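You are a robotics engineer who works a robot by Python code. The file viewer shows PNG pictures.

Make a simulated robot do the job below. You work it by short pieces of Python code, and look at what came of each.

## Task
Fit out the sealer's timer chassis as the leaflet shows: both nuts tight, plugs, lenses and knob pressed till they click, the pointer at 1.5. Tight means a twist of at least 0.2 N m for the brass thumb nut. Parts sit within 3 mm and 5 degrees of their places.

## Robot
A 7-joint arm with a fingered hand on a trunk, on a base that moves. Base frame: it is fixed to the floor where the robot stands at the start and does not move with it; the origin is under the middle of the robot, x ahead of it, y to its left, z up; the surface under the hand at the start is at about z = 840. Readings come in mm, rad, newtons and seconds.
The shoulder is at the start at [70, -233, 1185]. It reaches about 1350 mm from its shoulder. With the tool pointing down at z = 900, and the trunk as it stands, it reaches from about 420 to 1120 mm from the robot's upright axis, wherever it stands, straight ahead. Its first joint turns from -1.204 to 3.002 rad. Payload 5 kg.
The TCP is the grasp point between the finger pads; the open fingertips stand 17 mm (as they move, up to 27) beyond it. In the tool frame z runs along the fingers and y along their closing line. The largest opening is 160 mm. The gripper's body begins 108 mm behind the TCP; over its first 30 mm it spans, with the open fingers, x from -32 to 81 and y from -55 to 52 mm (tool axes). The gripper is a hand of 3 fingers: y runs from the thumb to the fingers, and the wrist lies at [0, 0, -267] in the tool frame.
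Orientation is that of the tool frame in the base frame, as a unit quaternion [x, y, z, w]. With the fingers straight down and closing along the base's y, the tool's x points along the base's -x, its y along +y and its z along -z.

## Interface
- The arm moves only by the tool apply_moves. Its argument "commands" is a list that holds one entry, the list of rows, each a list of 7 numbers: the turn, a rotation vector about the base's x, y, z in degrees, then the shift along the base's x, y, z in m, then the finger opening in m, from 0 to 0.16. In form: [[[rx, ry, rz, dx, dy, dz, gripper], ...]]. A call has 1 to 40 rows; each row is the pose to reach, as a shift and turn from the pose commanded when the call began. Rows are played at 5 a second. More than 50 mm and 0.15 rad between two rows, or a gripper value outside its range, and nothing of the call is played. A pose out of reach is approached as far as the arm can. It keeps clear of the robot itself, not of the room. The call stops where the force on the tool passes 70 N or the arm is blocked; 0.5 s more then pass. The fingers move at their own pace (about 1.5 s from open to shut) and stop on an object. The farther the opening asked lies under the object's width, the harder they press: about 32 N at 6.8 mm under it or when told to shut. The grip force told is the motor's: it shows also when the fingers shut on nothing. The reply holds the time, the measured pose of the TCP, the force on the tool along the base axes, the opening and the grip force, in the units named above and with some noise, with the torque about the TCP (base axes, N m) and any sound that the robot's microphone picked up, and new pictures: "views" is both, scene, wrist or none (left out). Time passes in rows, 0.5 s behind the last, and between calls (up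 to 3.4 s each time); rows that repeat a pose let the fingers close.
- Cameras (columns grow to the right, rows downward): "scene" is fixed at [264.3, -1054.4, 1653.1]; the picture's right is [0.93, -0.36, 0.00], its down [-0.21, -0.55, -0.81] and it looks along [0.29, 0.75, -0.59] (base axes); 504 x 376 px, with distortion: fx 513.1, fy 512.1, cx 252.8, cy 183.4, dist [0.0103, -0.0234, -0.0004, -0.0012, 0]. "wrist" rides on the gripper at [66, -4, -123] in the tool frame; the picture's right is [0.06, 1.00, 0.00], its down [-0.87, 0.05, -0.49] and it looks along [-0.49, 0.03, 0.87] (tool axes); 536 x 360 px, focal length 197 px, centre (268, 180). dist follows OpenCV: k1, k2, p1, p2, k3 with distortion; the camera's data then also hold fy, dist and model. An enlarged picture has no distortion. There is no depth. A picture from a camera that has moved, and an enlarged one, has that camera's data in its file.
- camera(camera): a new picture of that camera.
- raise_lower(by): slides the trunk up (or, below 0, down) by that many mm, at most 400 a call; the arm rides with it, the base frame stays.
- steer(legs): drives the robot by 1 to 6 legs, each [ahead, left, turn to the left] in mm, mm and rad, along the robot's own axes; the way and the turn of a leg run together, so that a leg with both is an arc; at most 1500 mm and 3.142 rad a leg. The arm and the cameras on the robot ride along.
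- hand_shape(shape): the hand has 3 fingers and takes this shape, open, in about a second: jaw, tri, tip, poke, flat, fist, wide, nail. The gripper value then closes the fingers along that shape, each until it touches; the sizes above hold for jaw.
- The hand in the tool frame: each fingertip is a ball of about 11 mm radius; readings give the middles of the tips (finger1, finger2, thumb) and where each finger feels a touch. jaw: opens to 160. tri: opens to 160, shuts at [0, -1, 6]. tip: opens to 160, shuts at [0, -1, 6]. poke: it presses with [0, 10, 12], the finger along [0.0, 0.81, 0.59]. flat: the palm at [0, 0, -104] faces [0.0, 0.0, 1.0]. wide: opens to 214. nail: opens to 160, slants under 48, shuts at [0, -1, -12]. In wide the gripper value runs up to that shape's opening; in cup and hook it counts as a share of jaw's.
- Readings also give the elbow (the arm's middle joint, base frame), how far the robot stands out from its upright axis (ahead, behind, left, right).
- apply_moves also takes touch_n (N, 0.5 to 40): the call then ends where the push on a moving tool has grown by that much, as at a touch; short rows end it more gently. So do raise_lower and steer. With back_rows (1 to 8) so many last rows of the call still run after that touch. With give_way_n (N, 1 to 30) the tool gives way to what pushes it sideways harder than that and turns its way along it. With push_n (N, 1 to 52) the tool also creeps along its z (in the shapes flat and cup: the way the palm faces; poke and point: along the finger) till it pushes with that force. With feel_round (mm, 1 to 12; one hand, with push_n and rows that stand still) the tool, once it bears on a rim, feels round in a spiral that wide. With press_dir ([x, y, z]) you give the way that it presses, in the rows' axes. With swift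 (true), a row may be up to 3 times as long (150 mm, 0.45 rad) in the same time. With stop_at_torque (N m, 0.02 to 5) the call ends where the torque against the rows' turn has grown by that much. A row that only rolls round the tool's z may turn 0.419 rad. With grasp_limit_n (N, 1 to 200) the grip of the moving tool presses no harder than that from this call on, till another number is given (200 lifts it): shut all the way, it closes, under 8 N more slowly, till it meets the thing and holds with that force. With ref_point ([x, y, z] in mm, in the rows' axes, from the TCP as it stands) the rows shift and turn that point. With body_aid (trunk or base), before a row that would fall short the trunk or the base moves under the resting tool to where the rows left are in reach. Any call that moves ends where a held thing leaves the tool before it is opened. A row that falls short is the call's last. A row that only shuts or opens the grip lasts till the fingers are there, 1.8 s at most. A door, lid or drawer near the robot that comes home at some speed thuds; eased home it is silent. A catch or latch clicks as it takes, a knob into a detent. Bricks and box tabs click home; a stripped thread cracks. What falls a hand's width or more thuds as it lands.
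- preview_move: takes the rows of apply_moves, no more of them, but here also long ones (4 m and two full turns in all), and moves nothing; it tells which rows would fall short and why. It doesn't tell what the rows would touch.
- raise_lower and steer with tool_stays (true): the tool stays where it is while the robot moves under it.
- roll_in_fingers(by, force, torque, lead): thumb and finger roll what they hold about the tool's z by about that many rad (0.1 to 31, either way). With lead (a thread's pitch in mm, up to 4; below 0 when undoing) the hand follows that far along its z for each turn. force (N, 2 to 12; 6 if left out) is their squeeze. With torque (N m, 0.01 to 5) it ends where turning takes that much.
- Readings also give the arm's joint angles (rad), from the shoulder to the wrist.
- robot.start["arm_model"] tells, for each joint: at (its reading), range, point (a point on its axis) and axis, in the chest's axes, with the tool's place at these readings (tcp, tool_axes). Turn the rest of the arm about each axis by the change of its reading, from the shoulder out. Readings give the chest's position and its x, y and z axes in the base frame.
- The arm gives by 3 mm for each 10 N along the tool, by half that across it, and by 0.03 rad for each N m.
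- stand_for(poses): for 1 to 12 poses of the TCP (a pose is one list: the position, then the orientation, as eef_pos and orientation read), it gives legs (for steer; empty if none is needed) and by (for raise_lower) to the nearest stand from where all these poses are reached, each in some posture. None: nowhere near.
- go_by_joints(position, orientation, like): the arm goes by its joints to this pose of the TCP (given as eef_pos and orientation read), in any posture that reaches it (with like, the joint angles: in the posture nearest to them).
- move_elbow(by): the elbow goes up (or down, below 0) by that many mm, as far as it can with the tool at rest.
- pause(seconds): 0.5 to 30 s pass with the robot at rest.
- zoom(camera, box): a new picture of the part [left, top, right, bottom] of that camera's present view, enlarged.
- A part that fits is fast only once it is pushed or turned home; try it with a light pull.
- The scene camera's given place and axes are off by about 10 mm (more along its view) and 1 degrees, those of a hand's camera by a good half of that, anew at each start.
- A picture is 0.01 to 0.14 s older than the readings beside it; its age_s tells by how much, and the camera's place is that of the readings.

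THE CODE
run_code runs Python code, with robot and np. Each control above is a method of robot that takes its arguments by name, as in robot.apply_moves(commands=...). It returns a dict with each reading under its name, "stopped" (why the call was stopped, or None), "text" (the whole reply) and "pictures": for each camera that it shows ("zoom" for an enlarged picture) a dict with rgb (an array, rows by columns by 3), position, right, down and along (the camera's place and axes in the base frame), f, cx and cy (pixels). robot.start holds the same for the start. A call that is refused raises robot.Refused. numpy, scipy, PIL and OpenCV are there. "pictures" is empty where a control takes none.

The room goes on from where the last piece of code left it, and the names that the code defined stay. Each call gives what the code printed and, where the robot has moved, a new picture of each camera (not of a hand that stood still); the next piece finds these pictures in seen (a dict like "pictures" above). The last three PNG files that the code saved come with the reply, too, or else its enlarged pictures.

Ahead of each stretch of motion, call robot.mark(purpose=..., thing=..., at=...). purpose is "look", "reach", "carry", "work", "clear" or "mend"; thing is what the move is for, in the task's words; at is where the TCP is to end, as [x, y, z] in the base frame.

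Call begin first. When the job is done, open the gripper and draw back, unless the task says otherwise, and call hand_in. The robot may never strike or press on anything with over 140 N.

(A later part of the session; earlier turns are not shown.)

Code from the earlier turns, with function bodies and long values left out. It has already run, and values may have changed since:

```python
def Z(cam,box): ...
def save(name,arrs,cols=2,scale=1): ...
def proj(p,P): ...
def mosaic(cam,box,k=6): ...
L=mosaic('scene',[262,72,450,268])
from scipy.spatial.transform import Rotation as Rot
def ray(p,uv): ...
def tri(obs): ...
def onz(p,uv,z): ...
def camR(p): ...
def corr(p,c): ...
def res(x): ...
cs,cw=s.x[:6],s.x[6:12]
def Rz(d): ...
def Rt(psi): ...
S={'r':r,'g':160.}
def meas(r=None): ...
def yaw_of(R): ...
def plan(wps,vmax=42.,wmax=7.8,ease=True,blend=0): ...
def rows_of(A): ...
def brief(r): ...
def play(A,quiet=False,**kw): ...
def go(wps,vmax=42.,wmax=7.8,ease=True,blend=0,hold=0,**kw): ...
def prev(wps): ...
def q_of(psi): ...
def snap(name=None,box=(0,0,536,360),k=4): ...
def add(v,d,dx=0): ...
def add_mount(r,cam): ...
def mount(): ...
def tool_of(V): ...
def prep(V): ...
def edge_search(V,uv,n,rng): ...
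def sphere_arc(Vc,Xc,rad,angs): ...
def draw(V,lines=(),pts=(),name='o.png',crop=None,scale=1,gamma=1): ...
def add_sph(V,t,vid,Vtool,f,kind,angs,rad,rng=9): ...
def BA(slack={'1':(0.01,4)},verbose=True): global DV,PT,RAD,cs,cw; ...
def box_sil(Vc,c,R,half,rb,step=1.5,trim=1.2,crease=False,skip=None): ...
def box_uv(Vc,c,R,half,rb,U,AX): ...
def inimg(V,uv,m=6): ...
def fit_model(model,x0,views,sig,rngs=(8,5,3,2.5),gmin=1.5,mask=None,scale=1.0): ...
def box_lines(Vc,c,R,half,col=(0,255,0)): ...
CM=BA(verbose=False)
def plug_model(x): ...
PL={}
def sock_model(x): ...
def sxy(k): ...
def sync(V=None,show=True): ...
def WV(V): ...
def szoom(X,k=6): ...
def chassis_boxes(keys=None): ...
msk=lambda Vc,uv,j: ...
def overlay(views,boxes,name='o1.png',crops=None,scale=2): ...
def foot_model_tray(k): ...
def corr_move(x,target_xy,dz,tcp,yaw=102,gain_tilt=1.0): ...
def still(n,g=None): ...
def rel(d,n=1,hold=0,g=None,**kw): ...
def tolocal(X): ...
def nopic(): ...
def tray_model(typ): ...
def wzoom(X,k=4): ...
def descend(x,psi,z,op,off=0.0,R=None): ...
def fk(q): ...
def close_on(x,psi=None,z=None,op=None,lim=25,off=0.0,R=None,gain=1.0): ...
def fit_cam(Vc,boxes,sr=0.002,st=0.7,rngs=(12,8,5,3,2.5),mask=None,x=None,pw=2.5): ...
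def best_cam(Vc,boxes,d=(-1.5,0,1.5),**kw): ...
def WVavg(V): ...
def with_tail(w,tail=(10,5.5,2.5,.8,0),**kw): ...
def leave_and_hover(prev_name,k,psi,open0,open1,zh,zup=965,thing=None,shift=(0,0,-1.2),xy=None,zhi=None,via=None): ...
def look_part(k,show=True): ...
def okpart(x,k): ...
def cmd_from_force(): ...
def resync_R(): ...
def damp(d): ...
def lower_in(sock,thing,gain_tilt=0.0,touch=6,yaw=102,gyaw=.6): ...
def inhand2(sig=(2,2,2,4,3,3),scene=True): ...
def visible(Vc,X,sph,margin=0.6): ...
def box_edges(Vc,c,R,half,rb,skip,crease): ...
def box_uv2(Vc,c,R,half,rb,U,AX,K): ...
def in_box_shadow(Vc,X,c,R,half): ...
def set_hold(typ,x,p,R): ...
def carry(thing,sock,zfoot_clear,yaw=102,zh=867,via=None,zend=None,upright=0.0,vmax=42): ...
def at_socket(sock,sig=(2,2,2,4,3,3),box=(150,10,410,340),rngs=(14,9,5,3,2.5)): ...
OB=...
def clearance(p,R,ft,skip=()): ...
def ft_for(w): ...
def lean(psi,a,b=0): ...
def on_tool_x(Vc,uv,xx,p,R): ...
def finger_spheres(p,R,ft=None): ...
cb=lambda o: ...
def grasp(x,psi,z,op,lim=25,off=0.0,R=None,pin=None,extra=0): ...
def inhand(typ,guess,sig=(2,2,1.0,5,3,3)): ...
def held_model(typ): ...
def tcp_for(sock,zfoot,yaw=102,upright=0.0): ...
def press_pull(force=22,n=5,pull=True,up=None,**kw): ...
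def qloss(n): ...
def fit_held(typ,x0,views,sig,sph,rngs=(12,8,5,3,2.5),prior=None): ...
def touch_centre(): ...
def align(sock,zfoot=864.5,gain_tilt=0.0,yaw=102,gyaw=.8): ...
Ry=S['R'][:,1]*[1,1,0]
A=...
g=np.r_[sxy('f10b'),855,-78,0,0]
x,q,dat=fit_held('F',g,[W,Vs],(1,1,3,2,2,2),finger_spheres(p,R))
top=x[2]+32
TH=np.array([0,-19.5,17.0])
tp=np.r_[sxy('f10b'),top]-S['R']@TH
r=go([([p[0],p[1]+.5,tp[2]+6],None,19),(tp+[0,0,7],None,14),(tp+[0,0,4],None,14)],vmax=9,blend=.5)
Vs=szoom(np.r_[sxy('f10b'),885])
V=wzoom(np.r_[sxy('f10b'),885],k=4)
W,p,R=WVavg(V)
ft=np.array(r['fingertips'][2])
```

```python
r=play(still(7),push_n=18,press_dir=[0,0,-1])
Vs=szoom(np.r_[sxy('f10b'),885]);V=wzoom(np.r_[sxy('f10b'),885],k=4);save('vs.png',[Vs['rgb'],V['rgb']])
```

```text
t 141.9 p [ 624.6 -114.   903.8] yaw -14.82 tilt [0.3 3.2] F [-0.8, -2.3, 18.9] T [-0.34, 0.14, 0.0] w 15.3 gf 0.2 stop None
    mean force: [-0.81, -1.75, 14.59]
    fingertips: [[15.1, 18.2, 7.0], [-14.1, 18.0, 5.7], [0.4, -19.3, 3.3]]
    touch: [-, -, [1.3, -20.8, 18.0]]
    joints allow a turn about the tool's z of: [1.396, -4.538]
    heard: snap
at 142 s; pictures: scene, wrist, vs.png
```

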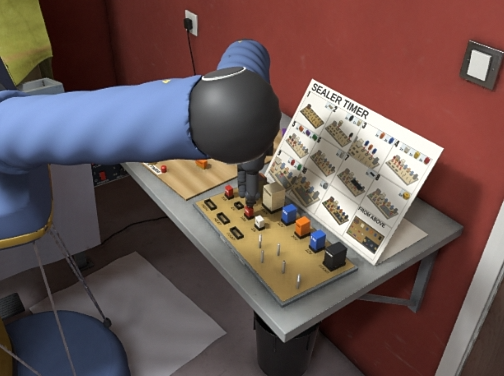

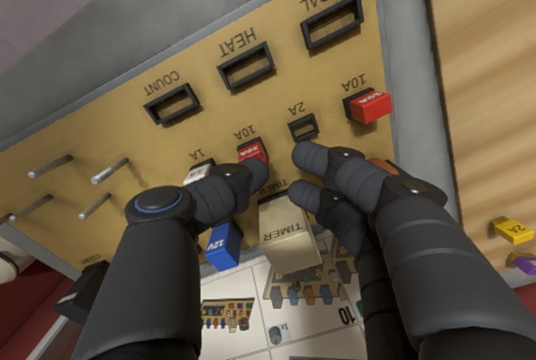

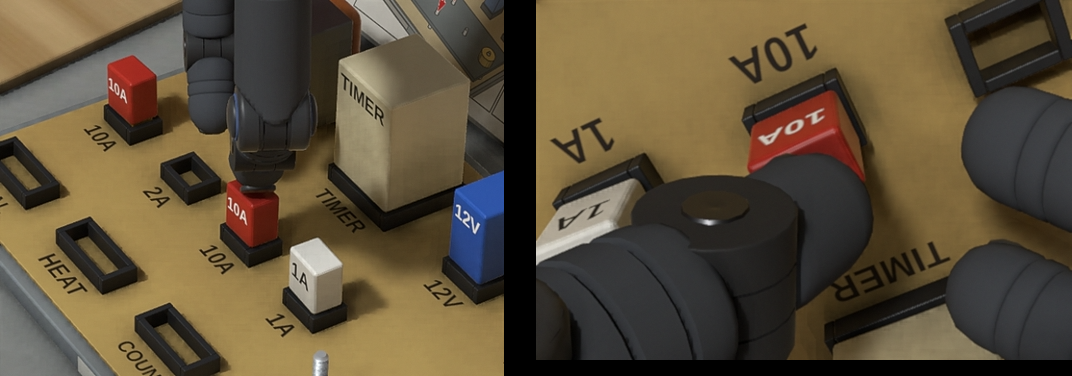

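```python
OB['10b']=(-9,11,-81,-67,30)
S['p'],sh=cmd_from_force();print(S['p'],sh)
RC=lean(PL['2A'][2],-3)
xy=PL['2A'][:2]
w=[([S['p'][0],S['p'][1],945],None,20),([650,40,948],lean(-45,-3),26),([xy[0],xy[1],930],RC,26),([xy[0],xy[1],876],RC,26)]
print(robot.preview_move(commands=[rows_of(plan(w,blend=.6))])['text'])
# leaflet clearance model
LB=np.array([721.6,37.5,846.5]);LT=np.array([864.5,75.2,1107.1])
LBc=tri([(corr(L,cs),(8,633)),(CM['WC'],(1613,745))])[0];LTc=tri([(corr(L,cs),(300,42)),(corr(robot.start['pictures']['wrist'],cw),(364,294))])[0]
LR=onz(corr(L,cs),(677,1164),LBc[2]);print(LBc,LTc,LR)
def leaf_clear(p,R,ft):
    sph=finger_spheres(p,R,ft)
    ex=[(*(p+R@np.array(q)),r_) for q,r_ in(((66,-4,-123),22),((66,-4,-145),20),((0,25,-130),36),((0,-25,-130),36),((0,0,-180),40),((0,0,-267),55))]
    sph=np.r_[sph,ex];e1=LR-LBc;e2=LTc-LBc;l1,l2=np.linalg.norm(e1),np.linalg.norm(e2);e1=e1/l1;e2=e2-e1*(e2@e1);e2/=np.linalg.norm(e2)
    D=sph[:,:3]-LBc;Q=np.outer(np.clip(D@e1,0,l1),e1)+np.outer(np.clip(D@e2,0,l2),e2)
    return (np.linalg.norm(D-Q,axis=1)-sph[:,3]).min()
def path_clear(A,skip=()):
    lc=[];ob={}
    for a in A:
        R=Rot.from_rotvec(a[3:6]).as_matrix()@S['R'];ft=ft_for(max(a[6],8))
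        lc.append(leaf_clear(a[:3],R,ft))
        for k,v in clearance(a[:3],R,ft,skip).items(): ob[k]=min(v,ob.get(k,99))
    return round(min(lc),1),ob
print(path_clear(plan(w,blend=.6)));nopic()
```

```text
[ 624.76 -113.65  897.46] [-0.16 -0.35  6.34]
every row is in reach
fingertips at the last pose, as now bent (base frame): [[792.0, 161.0, 869.0], [802.0, 133.0, 870.0], [762.0, 135.0, 870.0]]
[721.66  29.09 845.36] [ 865.7    68.4  1104.75] [ 832.41 -376.82  845.36]
(np.float64(44.9), {})
at 142 s; pictures: scene, wrist
```

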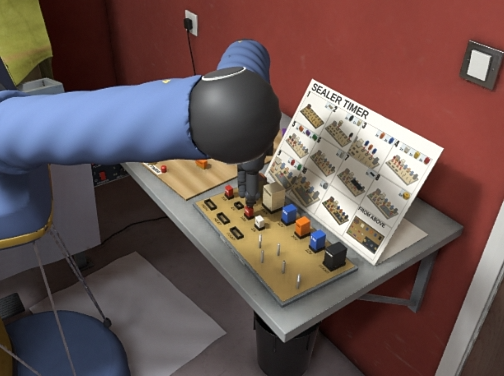

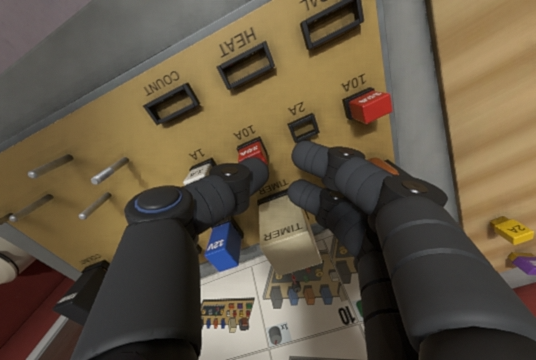

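```python
S['p'][2]-=1.5
S['R']=Rot.from_matrix([S['R'],meas()[1]]).mean().as_matrix()
robot.mark(purpose='reach',thing='2A fuse',at=[float(xy[0]),float(xy[1]),876.])
r=play(with_tail(w[:-1]+[([xy[0],xy[1],901],RC,26)],blend=.6))
xb=look_part('2A',show=False)
assert okpart(xb,'2A')
resync_R()
RC=lean(xb[2],-3)
r=grasp(xb,None,876.2,20,lim=7,R=RC,pin=np.array([0,.5,0]),extra=2)
c=touch_centre()
x=inhand('F',[xb[0],xb[1],846.2,xb[2],0,0],sig=(2,2,.3,5,2,2))
```

```text
t 145.1 p [780.6 139.8 901. ] yaw -70.53 tilt [3.02 1.09] F [-0.4, 0.9, -0.3] T [0.04, -0.02, -0.02] w 25.7 gf 0.1 stop None
    fingertips: [[14.8, 24.0, 5.8], [-15.2, 22.6, 6.6], [0.3, -25.2, 5.1]]
    joints allow a turn about the tool's z of: [0.349, -5.934]
part 2A [777.6  140.46 -71.14 846.53] (54, 0.18208865082792752, 0.9444444444444444) vs map [-1.43  0.2  -0.45] | tool [779.63 140.79 900.58] aim err [ 0.6   0.53 -0.42] yaw -70.44 | part in tool xy [ 0.37 -2.47]
t 147.5 p [777.9 140.3 876.2] yaw -70.94 tilt [3.02 1.08] F [-0.1, 0.3, -0.9] T [0.02, 0.01, 0.04] w 8.8 gf 7.1 stop None
    mean force: [-0.04, -0.08, -0.36]
    fingertips: [[15.3, 16.1, 6.0], [-15.2, 14.1, 6.2], [0.4, -14.8, 5.1]]
    touch: [[9.3, 8.4, 5.8], [-10.2, 7.6, 4.9], [-0.4, -5.7, 5.3]]
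    joints allow a turn about the tool's z of: [0.349, -5.934]
in hand [778.71 140.95 846.15 -69.72  -0.79   1.02] (129, 0.43, 0.96) foot in tool [ 0.05 -0.84 30.11] tool [777.93 140.62 876.25] aim err [0.8  0.32 0.05]
at 148 s; pictures: scene, wrist, o1.png
```

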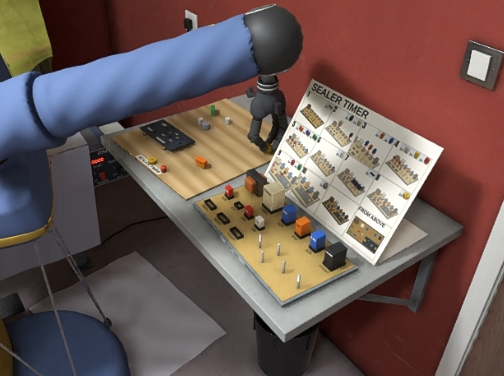

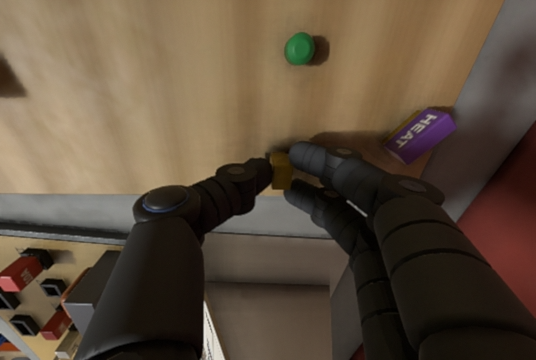

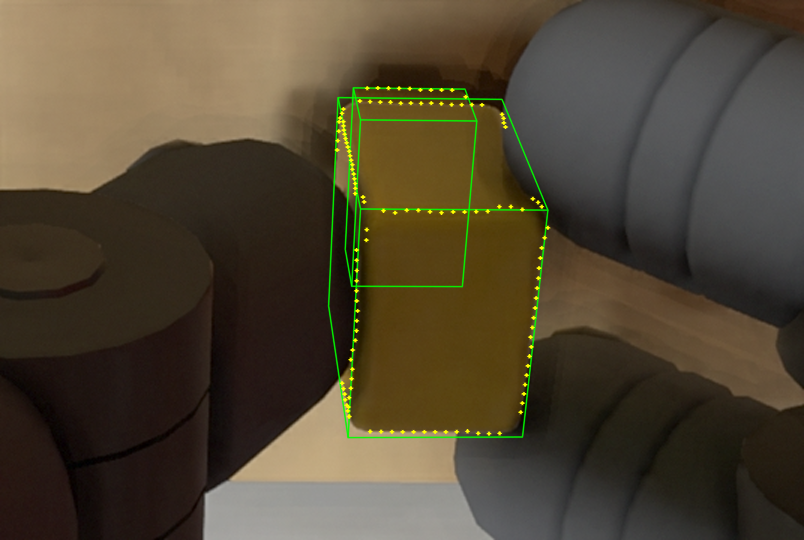

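```python
t,R=tcp_for('f2',852.2,yaw=102);print(t,yaw_of(R),clearance(t,R,S['r']['fingertips']),clearance(t,R,ft_for(18)))
via=[(640,90,Rz(80)@S['R']),(598,-30,Rz(150)@S['R'])]
f=S['hold'][1];t,R=tcp_for('f2',866.5,yaw=102);zc=897+f[2]
w=[([S['p'][0],S['p'][1],zc],None,None)]+[([v[0],v[1],zc],v[2],None) for v in via]+[([t[0],t[1],zc],R,None),(t,R,None)]
pcl=path_clear(with_tail(w,blend=.6));print(pcl)
assert pcl[0]>15 and min(pcl[1].values(),default=9)>4
r=carry('2A fuse','f2',897,yaw=102,zh=866.5,via=via)
x=at_socket('f2',sig=(1.5,1.5,.6,4,3,3),rngs=(10,7,5,3,2.5))
```

```text
[609.71 -84.71 882.31] 100.8595032155981 {'core': 10.0} {'core': 8.4}
(np.float64(58.0), {})
t 153.6 p [609.6 -85.3 898.9] yaw 100.80 tilt [-3.2  -0.63] F [-1.1, 0.1, 0.7] T [-0.01, 0.0, 0.05] w 8.8 gf 7.2 stop None
    fingertips: [[15.3, 16.1, 6.0], [-15.2, 14.1, 6.2], [0.4, -14.8, 5.1]]
    touch: [[10.2, 8.1, 6.1], [-9.9, 8.1, 5.9], [0.6, -6.3, 6.2]]
    joints allow a turn about the tool's z of: [3.316, -2.618]
 cam fit: rot [ 0.01  0.07 -0.  ] shift(base) [-0.17 -0.    0.52] (250, 0.4, 0.74)
 pred [608.7  -85.17 868.69 101.99   0.65  -1.06] 
 wrist [609.46 -85.15 868.4  101.51  -0.19  -3.11] (132, 0.28, 0.92) 
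 both  [609.39 -85.15 868.33 101.43  -0.19  -2.99] (242, 0.3, 0.94) scene shift [ 0.09  0.17 -0.38] 
 off [ 0.4  -0.26] tool [609.56 -84.96 898.8 ] aim err [-0.15 -0.25  2.19]
at 154 s; pictures: scene, wrist, o1.png
```

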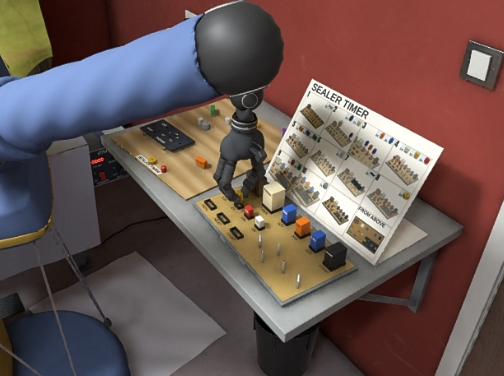

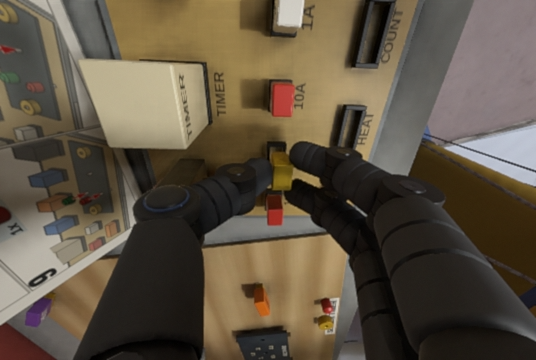

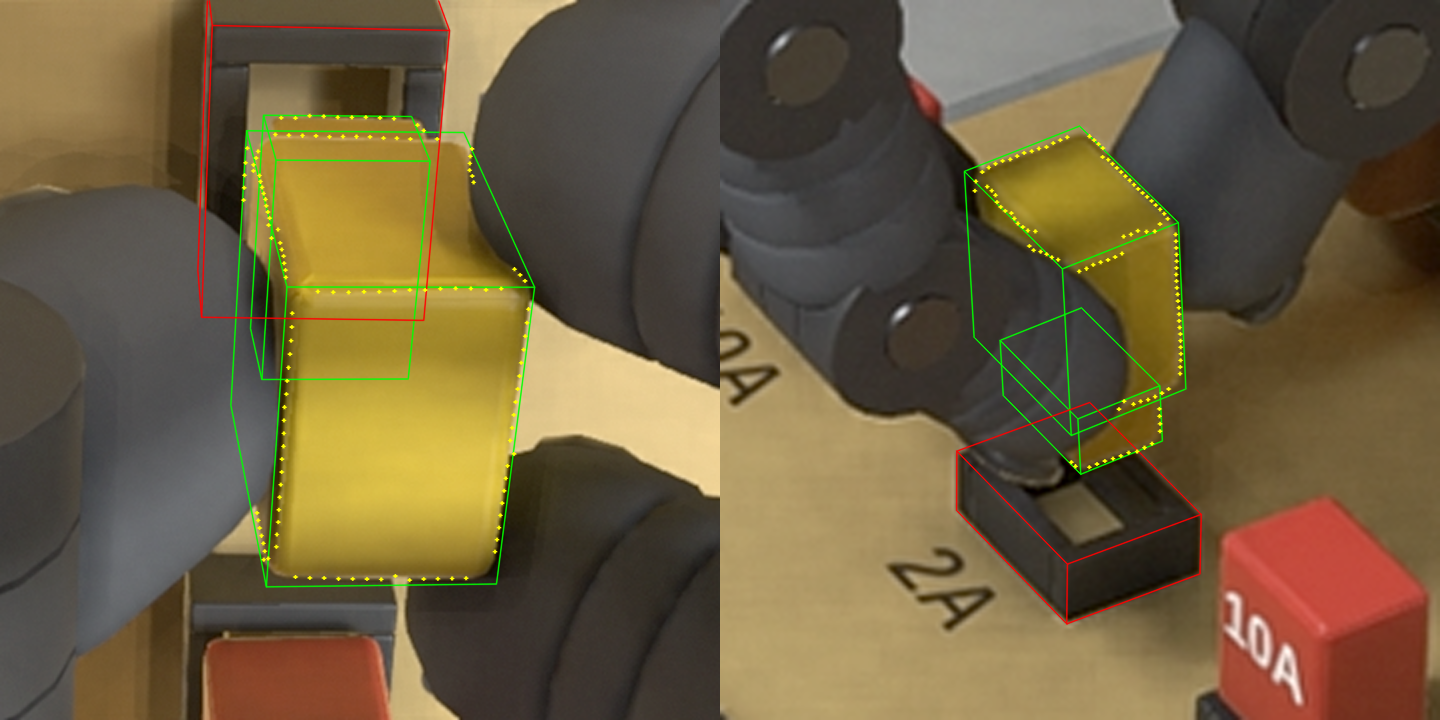

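```python
zf=lower_in('f2','2A fuse',touch=3.5,gain_tilt=.5)
if zf<859.6:
    play(still(2),grasp_limit_n=20,quiet=True)
    press_pull(force=17)
Vs=szoom(np.r_[sxy('f2'),880]);V=wzoom(S['p'],k=4);save('vs.png',[Vs['rgb'],V['rgb']])
```

```text
t 155.3 p [610.2 -84.8 887.8] yaw 101.36 tilt [-4.42 -0.52] F [0.2, 1.5, -0.5] T [0.03, -0.03, -0.01] w 8.9 gf 7.4 stop stopped in row 6: the force on the tool changed by as much as was asked; the commanded pose now lies on the row's line, as far along as the tool got
    fingertips: [[15.3, 16.1, 6.0], [-15.2, 14.1, 6.2], [0.4, -14.8, 5.1]]
    touch: [[9.7, 8.7, 5.9], [-10.0, 7.7, 6.3], [-0.2, -6.2, 5.9]]
    joints allow a turn about the tool's z of: [3.316, -2.618]
    stopped in row 6: the force on the tool changed by as much as was asked; the commanded pose now lies on the row's line, as far along as the tool got
foot at 857.4 (rim 862.2, home 852.2)
t 157.3 p [610.6 -85.3 882. ] yaw 101.36 tilt [-4.35 -0.43] F [3.9, 0.1, 10.9] T [-0.02, -0.03, -0.01] w 8.7 gf 19.7 stop None
    mean force: [2.73, 0.71, 10.18]
    fingertips: [[15.5, 14.0, 6.3], [-15.0, 14.0, 6.2], [0.0, -13.5, 4.2]]
    touch: [[10.1, 8.3, 4.7], [-9.9, 7.2, 5.4], [-0.1, -6.8, 4.8]]
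    joints allow a turn about the tool's z of: [3.316, -2.618]
    heard: snap
foot at 851.6 snap True
t 158.3 p [609.4 -84.3 882.8] yaw 101.36 tilt [-4.35 -0.43] F [3.6, 2.1, -8.7] T [0.05, -0.1, 0.02] w 8.2 gf 19.4 stop None
    mean force: [4.32, 1.65, -9.37]
    fingertips: [[15.5, 14.0, 6.3], [-15.1, 13.1, 6.1], [-0.8, -15.0, 5.0]]
    touch: [[9.5, 7.7, 5.3], [-10.1, 8.0, 4.7], [-0.4, -6.5, 5.1]]
    joints allow a turn about the tool's z of: [3.316, -2.618]
rise 0.8 pull -9.37
at 158 s; pictures: scene, wrist, vs.png
```

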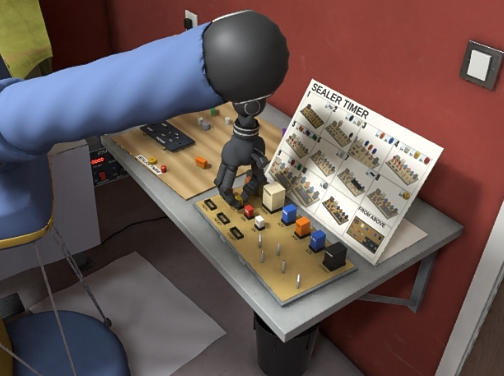

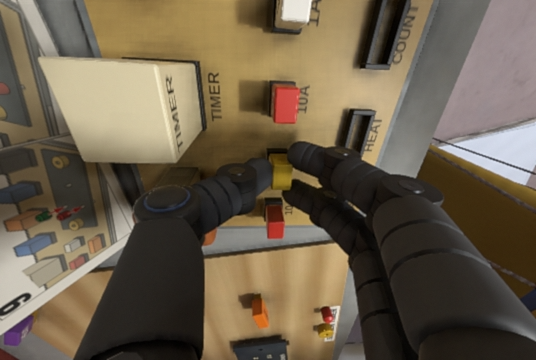

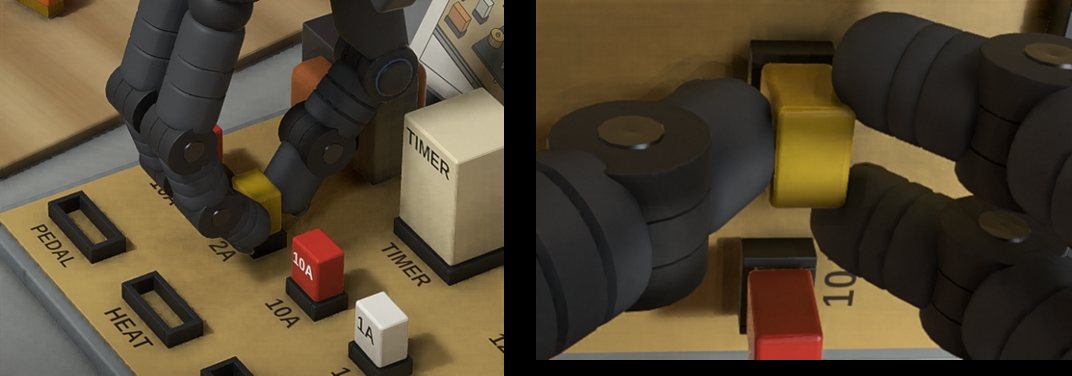

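```python
print('table back edge',[onz(CM['V2'],u,840) for u in((0,478),(865,1131),(1380,905))])
OB['2A']=(-57,-37,-81,-67,30)
def press_pull(force=22,n=5,pull=True,up=None,**kw):
    r=play(still(n),push_n=force,**kw);f=S['hold'][1]
    zf=meas(r)[0][2]-f[2];snapd='snap' in r['text'] or 'click' in r['text'];print('foot at %.1f'%zf,'snap',snapd)
    if pull and snapd:
        p0=S['p'].copy();r=rel([0,0,up or (r['contact_force'][2]+5)/2.5],n=3,hold=2);print('rise %.1f'%(meas(r)[0][2]-p0[2]),'pull',r['mean force'][2])
    return snapd
def after_press():
    S['p'],sh=cmd_from_force();S['R']=Rot.from_matrix([S['R'],meas()[1]]).mean().as_matrix();return sh
def fetch_conn(prev,k,psi,name,open0=20,zup=925,via=None,zhi=925):
    sh=after_press()
    leave_and_hover(prev,k,lean(psi,-3),open0,28,899,zup=zup,thing=name,zhi=zhi,shift=sh,via=via)
    xb=look_part(k,show=False)
    assert okpart(xb,k)
    resync_R()
    grasp(xb,None,874.4,24,lim=16,R=lean(psi+xb[2]-PL[k][2],-3),pin=np.array([0,-.3,0]),extra=1)
    return inhand('P',[xb[0],xb[1],846.2,xb[2],0,0],sig=(2,2,.3,4,2,2))
print(clearance(*meas(),ft_for(19),skip=('2A',)))
x=fetch_conn('2A fuse','count',PL['count'][2]+180,'COUNT plug',open0=19,zup=930)
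```

```text
table back edge [array([993.63, 155.98, 840.  ]), array([881.33, 557.49, 840.  ]), array([596.86, 478.6 , 840.  ])]
{'core': 7.1, 'coil': 11.2}
opened 15.8 [0.5, -0.3, 0.8]
t 162.1 p [571.1 125.  896.1] yaw 117.58 tilt [-2.89 -1.46] F [0.1, -0.3, 0.8] T [0.05, 0.0, 0.0] w 27.0 gf 0.0 stop None
    fingertips: [[14.7, 23.6, 4.9], [-14.9, 23.9, 6.1], [-0.5, -26.1, 5.2]]
    joints allow a turn about the tool's z of: [3.316, -2.793]
part count [572.19 127.46 -62.38 845.77] (72, 0.425989854202368, 0.9583333333333334) vs map [ 0.46 -0.65 -0.02] | tool [572.03 125.69 896.57] aim err [ 0.31 -2.42 -2.43] yaw 117.59 | part in tool xy [-1.5  -1.41]
t 164.3 p [571.9 129.2 875.1] yaw 117.58 tilt [-2.89 -1.46] F [0.0, -0.8, -0.3] T [-0.01, 0.0, 0.03] w 11.0 gf 16.1 stop None
    mean force: [-0.17, -0.1, 0.61]
    fingertips: [[15.2, 16.5, 6.0], [-15.3, 15.5, 6.7], [-0.1, -15.4, 3.6]]
    touch: [[14.9, 6.5, 5.7], [-14.9, 6.0, 6.3], [0.1, -7.3, 5.4]]
    joints allow a turn about the tool's z of: [3.316, -2.793]
in hand [571.03 129.11 846.05 -62.4   -1.03   0.39] (175, 0.32, 0.98) foot in tool [-0.42 -0.88 29.07] tool [571.93 129.06 875.12] aim err [0.01 1.74 0.72]
at 164 s; pictures: scene, wrist, o1.png
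```

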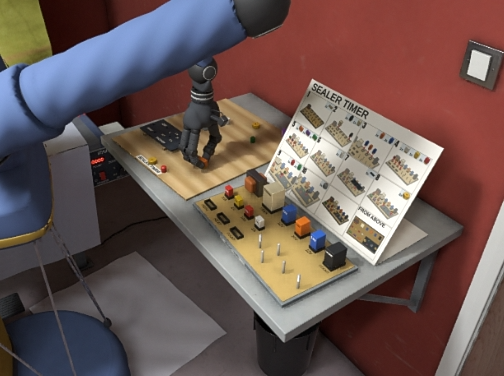

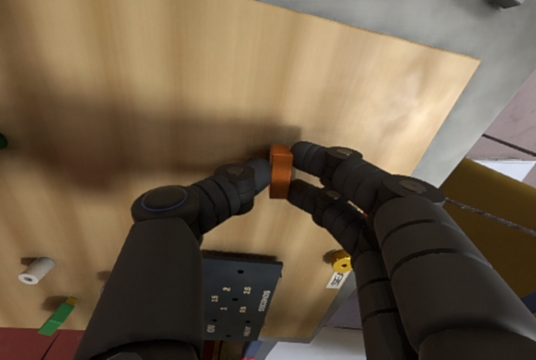

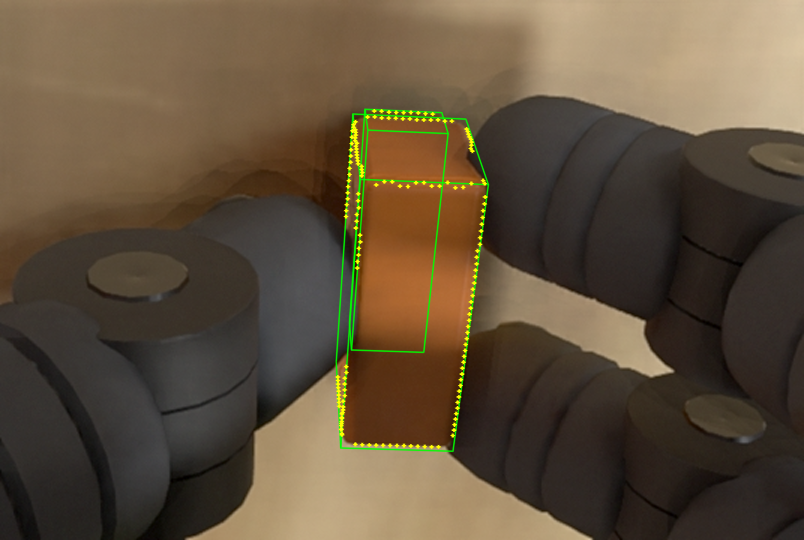

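```python
def place_conn(sock,name,via=None,zc=897):
    f=S['hold'][1];t,R=tcp_for(sock,866.5,yaw=102);z=zc+f[2]
    w=[([S['p'][0],S['p'][1],z],None,None)]+[([v[0],v[1],z],v[2],None) for v in(via or [])]+[([t[0],t[1],z],R,None),(t,R,None)]
    pcl=path_clear(with_tail(w,blend=.6));print(pcl)
    assert pcl[0]>15 and min(pcl[1].values(),default=9)>4
    carry(name,sock,zc,yaw=102,zh=866.5,via=via)
    x=at_socket(sock,sig=(1.5,1.5,.6,4,3,3),rngs=(10,7,5,3,2.5))
    if np.linalg.norm(x[:2]-sxy(sock))>1.6:
        align(sock,gain_tilt=.5);x=at_socket(sock,sig=(1.5,1.5,.6,4,3,3),rngs=(8,5,3,2.5))
    return x
def seat(sock,name,force=18,lim=22,gain_tilt=.4):
    zf=lower_in(sock,name,touch=4.5,gain_tilt=gain_tilt,gyaw=.8)
    ok=zf<859.3 and press_pull(force=force,grasp_limit_n=lim)
    Vs=szoom(np.r_[sxy(sock),880]);V=wzoom(S['p'],k=4);save('vs.png',[Vs['rgb'],V['rgb']]);return ok
x=place_conn('pC','COUNT plug',via=[(548,-40,Rz(-8)@S['R'])])
if np.linalg.norm(x[:2]-sxy('pC'))<1.6: seat('pC','COUNT plug')
```

```text
(np.float64(148.0), {})
t 167.6 p [ 567.8 -183.1  895. ] yaw 102.18 tilt [-2.78 -0.7 ] F [0.1, 1.0, 0.3] T [-0.04, 0.04, -0.02] w 11.0 gf 15.2 stop None
    fingertips: [[15.1, 15.5, 6.3], [-15.3, 15.5, 6.7], [-0.1, -15.4, 3.6]]
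    touch: [[15.3, 6.6, 4.9], [-14.8, 7.5, 5.1], [0.2, -6.7, 4.7]]
    joints allow a turn about the tool's z of: [3.491, -2.443]
 cam fit: rot [-0.05  0.04 -0.03] shift(base) [ 0.   -0.14  0.47] (260, 0.3, 0.84)
 pred [ 567.76 -183.19  866.2   -77.76   -0.93    0.29] 
 wrist [ 568.05 -183.02  866.26  -77.51   -1.01   -0.7 ] (158, 0.31, 0.96) 
 both  [ 568.17 -183.31  866.89  -77.6    -0.9    -0.51] (312, 0.41, 0.93) scene shift [ 0.05 -0.02 -0.25] 
 off [-0.43  0.14] tool [ 568.43 -183.46  895.28] aim err [-0.88  0.26 -0.29]
t 169.4 p [ 569.5 -183.5  884.6] yaw 101.68 tilt [-3.24 -0.17] F [-1.1, -2.1, -1.0] T [-0.04, 0.0, -0.01] w 11.0 gf 16.3 stop stopped in row 6: the force on the tool changed by as much as was asked; the commanded pose now lies on the row's line, as far along as the tool got
    fingertips: [[15.1, 15.5, 6.3], [-15.3, 15.5, 6.7], [-0.1, -15.4, 3.6]]
    touch: [[14.9, 6.7, 4.6], [-14.7, 6.7, 5.7], [-0.6, -7.3, 5.2]]
    joints allow a turn about the tool's z of: [3.491, -2.443]
    stopped in row 6: the force on the tool changed by as much as was asked; the commanded pose now lies on the row's line, as far along as the tool got
foot at 856.2 (rim 862.2, home 852.2)
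t 170.6 p [ 569.8 -183.3  879.9] yaw 101.84 tilt [-3.08 -0.16] F [0.3, -1.1, 13.6] T [0.0, -0.04, -0.02] w 10.9 gf 22.2 stop None
    mean force: [-0.27, -2.52, 9.93]
    fingertips: [[15.1, 15.5, 6.3], [-15.3, 15.5, 6.7], [0.1, -15.2, 3.7]]
    touch: [[14.7, 7.7, 4.4], [-14.9, 8.6, 5.1], [-0.6, -5.8, 3.9]]
    joints allow a turn about the tool's z of: [3.491, -2.443]
    heard: snap
foot at 851.5 snap True
t 171.7 p [ 568.7 -183.1  880.4] yaw 101.84 tilt [-3.24 -0.17] F [0.8, 1.0, -0.8] T [-0.01, -0.07, 0.0] w 9.8 gf 22.0 stop None
    mean force: [1.33, 0.96, -0.55]
    fingertips: [[15.1, 15.5, 6.3], [-15.3, 15.5, 6.7], [0.0, -15.9, 3.7]]
    touch: [[14.5, 6.8, 6.8], [-14.5, 6.9, 5.8], [0.8, -7.4, 5.4]]
    joints allow a turn about the tool's z of: [3.491, -2.443]
rise 0.5 pull -0.55
at 172 s; pictures: scene, wrist, o1.png, vs.png
```

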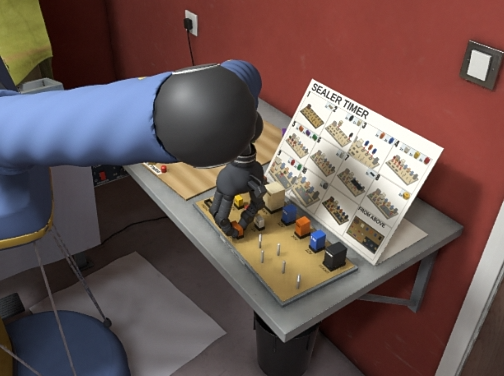

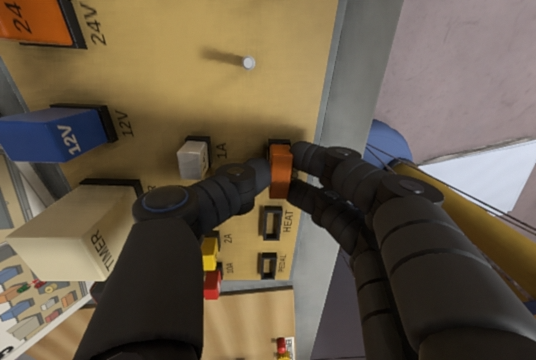

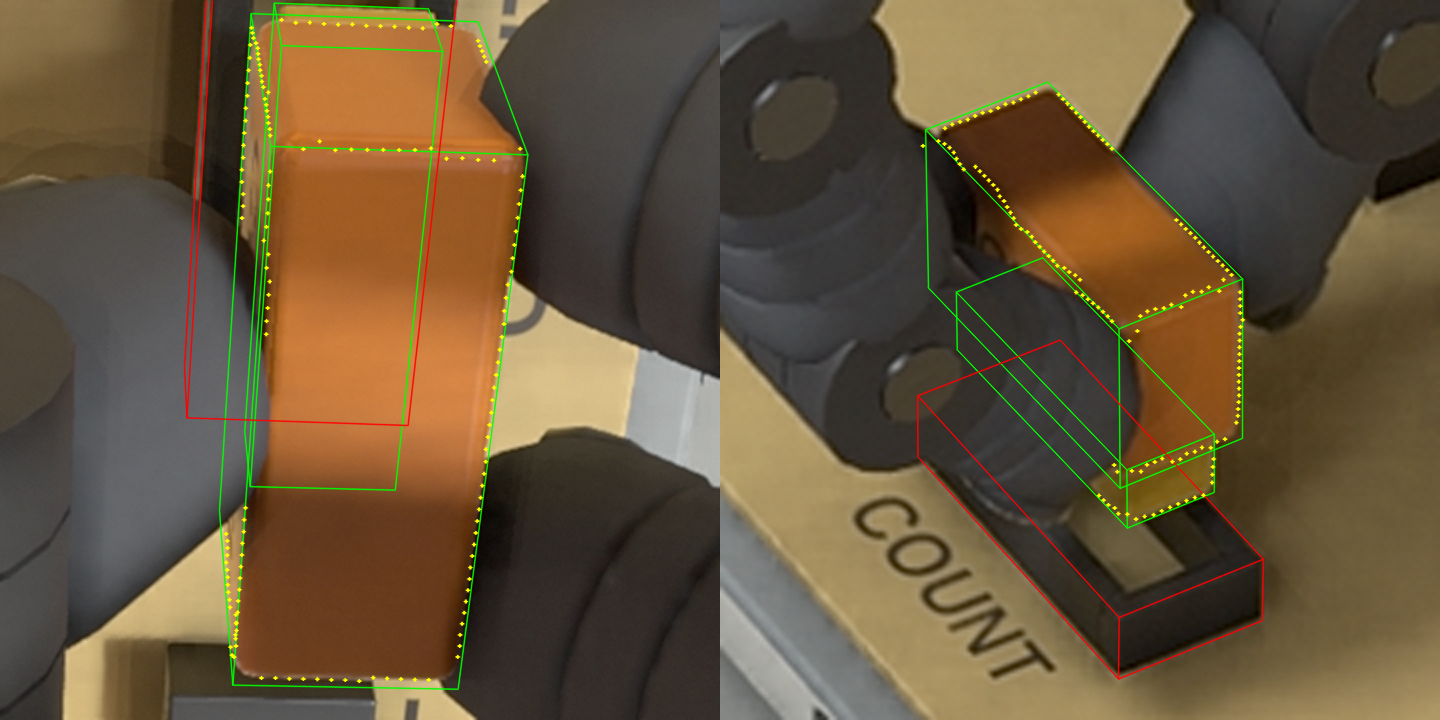

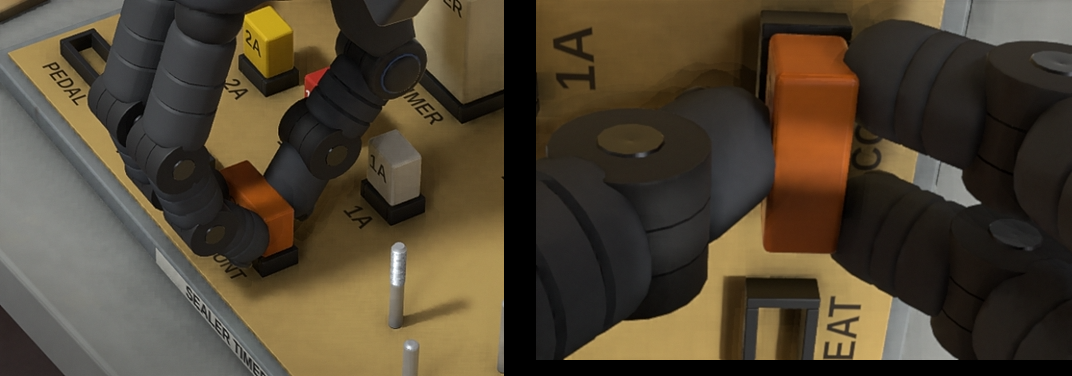

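```python
def more_pull():
    F=S['r'].get('mean force',S['r']['contact_force'])[2]
    if F>-2:
        r=rel([0,0,(F+4)/2.4],n=1,hold=2,quiet=True);print('pull',r['mean force'][2],'z',r['eef_pos'][2])
more_pull()
OB['pC']=(23,59,-141,-127,28)
psi=PL['purple'][2]
via=[([590,50,930],lean(92,-3),26),([740,170,928],lean(78,-3),28)]
w=[([S['p'][0],S['p'][1],925],None,22)]+via+[([*PL['purple'][:2],925],lean(psi,-3),28),([*PL['purple'][:2],875],lean(psi,-3),28)]
A=plan(w,blend=.6);pcl=path_clear(A,skip=('pC',));print(pcl,robot.preview_move(commands=[rows_of(A)])['text'])
assert pcl[0]>15 and min(pcl[1].values(),default=9)>4
x=fetch_conn('COUNT plug','purple',psi,'HEAT plug',open0=22,via=via)
```

```text
pull -1.55 z 880.5
(np.float64(46.6), {}) every row is in reach
fingertips at the last pose, as now bent (base frame): [[839.0, 190.0, 864.0], [849.0, 219.0, 864.0], [873.0, 194.0, 863.0]]
opened 21.5 [-0.5, -0.1, -0.6]
t 178.2 p [861.2 198.9 900.2] yaw 71.20 tilt [-2.89  0.89] F [0.5, -0.3, 0.2] T [0.0, 0.02, -0.01] w 25.9 gf 0.0 stop None
    fingertips: [[15.8, 24.0, 6.9], [-14.4, 23.6, 7.1], [-0.3, -26.0, 5.0]]
    joints allow a turn about the tool's z of: [3.142, -3.316]
part purple [858.41 199.07  71.46 846.74] (72, 0.22189484023088565, 1.0) vs map [-0.88 -0.21  0.14] | tool [860.55 198.01 900.06] aim err [ 1.26 -1.27  1.06] yaw 71.32 | part in tool xy [-0.33  1.91]
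t 180.8 p [858.5 202.  874.8] yaw 71.36 tilt [-2.57  0.83] F [-0.2, 0.2, -0.2] T [0.0, -0.01, 0.03] w 8.9 gf 16.2 stop None
    mean force: [0.07, -0.3, 0.72]
    fingertips: [[14.9, 15.0, 5.8], [-14.0, 13.0, 5.8], [-0.7, -17.4, 4.3]]
    touch: [[15.2, 6.8, 6.1], [-15.3, 6.3, 6.3], [-0.2, -7.9, 4.7]]
    joints allow a turn about the tool's z of: [3.142, -3.316]
in hand [858.24 199.62 846.08  70.44  -0.9   -0.56] (186, 0.25, 0.96) foot in tool [ 1.14 -2.15 27.49] tool [857.89 200.99 873.63] aim err [-0.23  1.83 -0.77]
at 181 s; pictures: scene, wrist, o1.png
```

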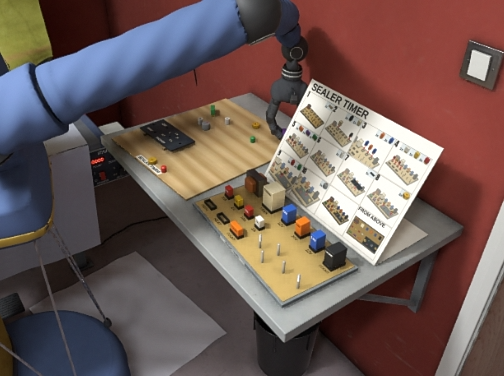

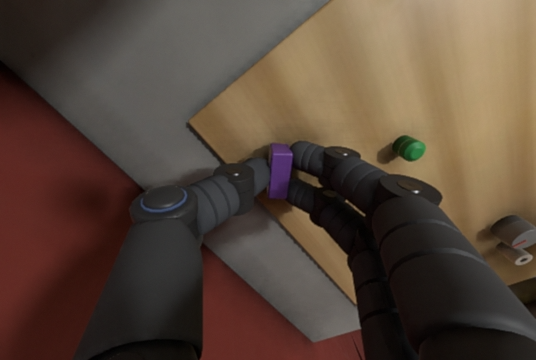

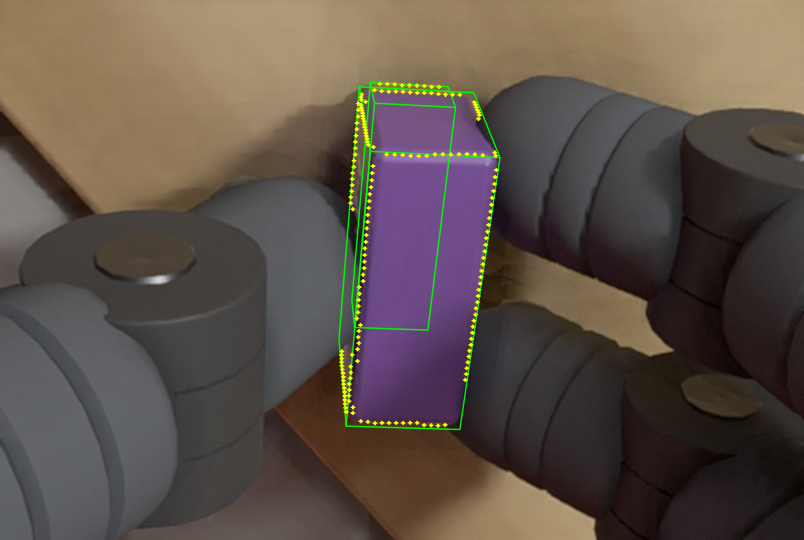

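```python
x=place_conn('pH','HEAT plug',via=[(740,175,Rz(6)@S['R']),(570,40,Rz(22)@S['R'])])
if np.linalg.norm(x[:2]-sxy('pH'))<1.6:
    if seat('pH','HEAT plug'): more_pull()
```

```text
(np.float64(47.7), {})
t 184.8 p [ 554.  -121.1  895. ] yaw 102.75 tilt [-2.88 -0.48] F [-0.9, 0.7, 0.1] T [-0.03, -0.01, 0.0] w 8.9 gf 16.2 stop None
    fingertips: [[14.9, 15.0, 5.8], [-15.1, 14.5, 6.4], [-0.7, -17.4, 4.3]]
    touch: [[15.5, 6.6, 6.3], [-15.0, 6.0, 5.9], [0.1, -7.7, 4.5]]
    joints allow a turn about the tool's z of: [3.316, -2.618]
 cam fit: rot [-0.09  0.04 -0.05] shift(base) [-0.12  0.26  0.08] (256, 0.61, 0.71)
 pred [ 555.36 -121.35  867.53  101.86   -0.22   -0.81] 
 wrist [ 555.34 -121.44  867.41  101.97   -0.88   -0.7 ] (180, 0.28, 0.91) 
 both  [ 555.47 -121.91  867.92  102.03   -1.43   -0.67] (352, 0.38, 0.85) scene shift [ 0.06  0.02 -0.14] 
 off [ 0.17 -1.06] tool [ 554.41 -120.49  895.09] aim err [ 0.06 -0.61  1.03]
t 186.6 p [ 554.3 -118.6  885.5] yaw 102.74 tilt [-2.76 -0.14] F [-0.2, -2.8, 1.4] T [-0.04, 0.01, 0.0] w 8.6 gf 16.0 stop stopped in row 7: the force on the tool changed by as much as was asked; the commanded pose now lies on the row's line, as far along as the tool got
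    fingertips: [[15.2, 14.1, 6.3], [-15.1, 14.5, 6.4], [-0.4, -16.5, 4.3]]
    touch: [[15.5, 7.5, 6.5], [-15.7, 5.5, 6.7], [-0.1, -7.8, 5.6]]
    joints allow a turn about the tool's z of: [3.316, -2.618]
    stopped in row 7: the force on the tool changed by as much as was asked; the commanded pose now lies on the row's line, as far along as the tool got
foot at 858.4 (rim 862.2, home 852.2)
t 187.9 p [ 554.7 -118.9  877.9] yaw 102.57 tilt [-3.1  -0.02] F [0.7, -3.7, 11.1] T [-0.04, -0.01, -0.01] w 10.0 gf 22.6 stop None
    mean force: [0.87, -3.5, 10.05]
    fingertips: [[15.2, 14.1, 6.3], [-15.4, 13.5, 6.0], [-0.4, -16.5, 4.3]]
    touch: [[15.3, 7.3, 4.9], [-15.5, 5.8, 6.0], [0.3, -6.9, 5.1]]
    joints allow a turn about the tool's z of: [3.316, -2.618]
    heard: snap
foot at 850.8 snap True
t 189.0 p [ 554.2 -118.1  879.4] yaw 102.57 tilt [-2.93  0.  ] F [3.5, 0.8, -4.5] T [-0.02, -0.05, -0.03] w 9.4 gf 22.3 stop None
    mean force: [3.5, 1.25, -4.56]
    fingertips: [[15.2, 14.1, 6.3], [-15.4, 13.5, 6.0], [-0.4, -16.5, 4.3]]
    touch: [[15.4, 5.7, 4.9], [-15.0, 5.6, 5.5], [0.7, -7.8, 5.3]]
    joints allow a turn about the tool's z of: [3.316, -2.618]
rise 1.5 pull -4.56
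at 189 s; pictures: scene, wrist, o1.png, vs.png
```

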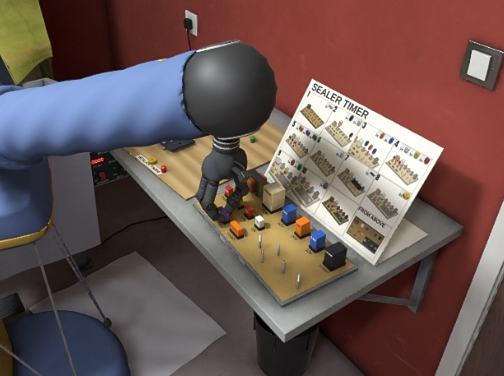

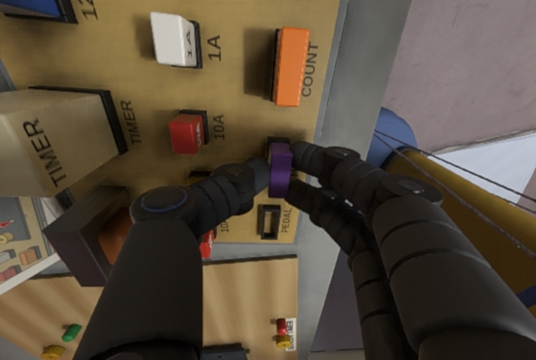

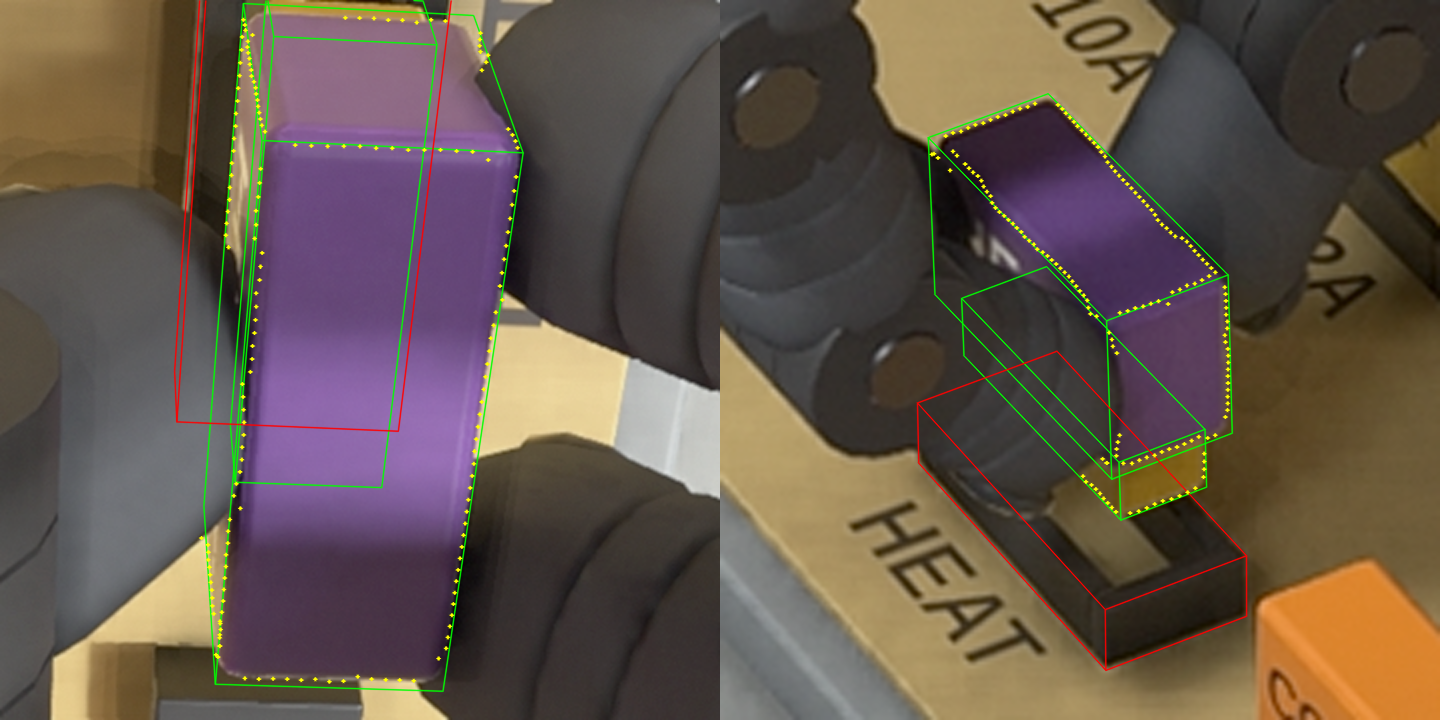

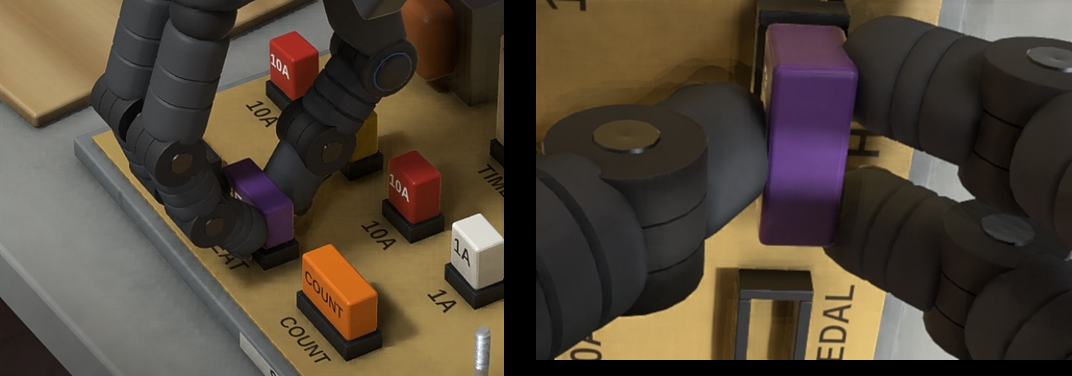

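```python
OB['pH']=(-41,-5,-141,-127,28)
psi=PL['green'][2]
via=[([560,20,928],lean(95,-3),26)]
w=[([S['p'][0],S['p'][1],925],None,22)]+via+[([*PL['green'][:2],925],lean(psi,-3),28),([*PL['green'][:2],875],lean(psi,-3),28)]
A=plan(w,blend=.6);pcl=path_clear(A,skip=('pH',));t=robot.preview_move(commands=[rows_of(A)])['text'];print(pcl,t)
assert pcl[0]>15 and min(pcl[1].values(),default=9)>4 and t.startswith('every')
x=fetch_conn('HEAT plug','green',psi,'PEDAL plug',open0=22,via=via)
VG=snap('vg',box=(100,0,536,200),k=4);VGp=WVavg(VG)
```

```text
(np.float64(128.0), {}) every row is in reach
fingertips at the last pose, as now bent (base frame): [[677.0, 411.0, 867.0], [685.0, 440.0, 867.0], [710.0, 417.0, 868.0]]
opened 19.2 [0.2, 1.0, 0.0]
t 195.0 p [695.4 421.4 899.2] yaw 74.47 tilt [-2.75  0.78] F [-0.5, -0.5, -0.3] T [0.07, -0.04, 0.01] w 26.9 gf 0.1 stop None
    fingertips: [[14.7, 23.7, 6.4], [-14.4, 24.3, 6.7], [-0.6, -26.0, 4.3]]
    joints allow a turn about the tool's z of: [2.793, -2.618]
part green [694.76 420.5   74.27 846.18] (72, 0.2616568651065124, 0.8888888888888888) vs map [-0.55 -0.4  -0.16] | tool [696.4  421.86 899.17] aim err [1.09 0.96 0.17] yaw 74.53 | part in tool xy [1.77 0.82]
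t 197.5 p [694.4 419.6 874. ] yaw 74.63 tilt [-2.76  0.78] F [1.1, 0.7, -0.2] T [-0.05, 0.01, 0.04] w 10.5 gf 15.9 stop None
    mean force: [-0.27, -0.13, -0.26]
    fingertips: [[14.2, 14.1, 7.0], [-15.4, 13.2, 6.4], [0.1, -16.9, 4.4]]
    touch: [[14.9, 5.8, 5.7], [-14.9, 5.4, 5.5], [0.8, -7.8, 4.5]]
    joints allow a turn about the tool's z of: [2.793, -2.618]
in hand [695.73 419.66 846.15  72.44  -1.26   0.22] (174, 0.24, 0.91) foot in tool [-1.63 -2.65 27.72] tool [694.11 418.35 873.96] aim err [-0.36 -2.23 -0.44]
at 198 s; pictures: scene, wrist, o1.png, vg.png
```

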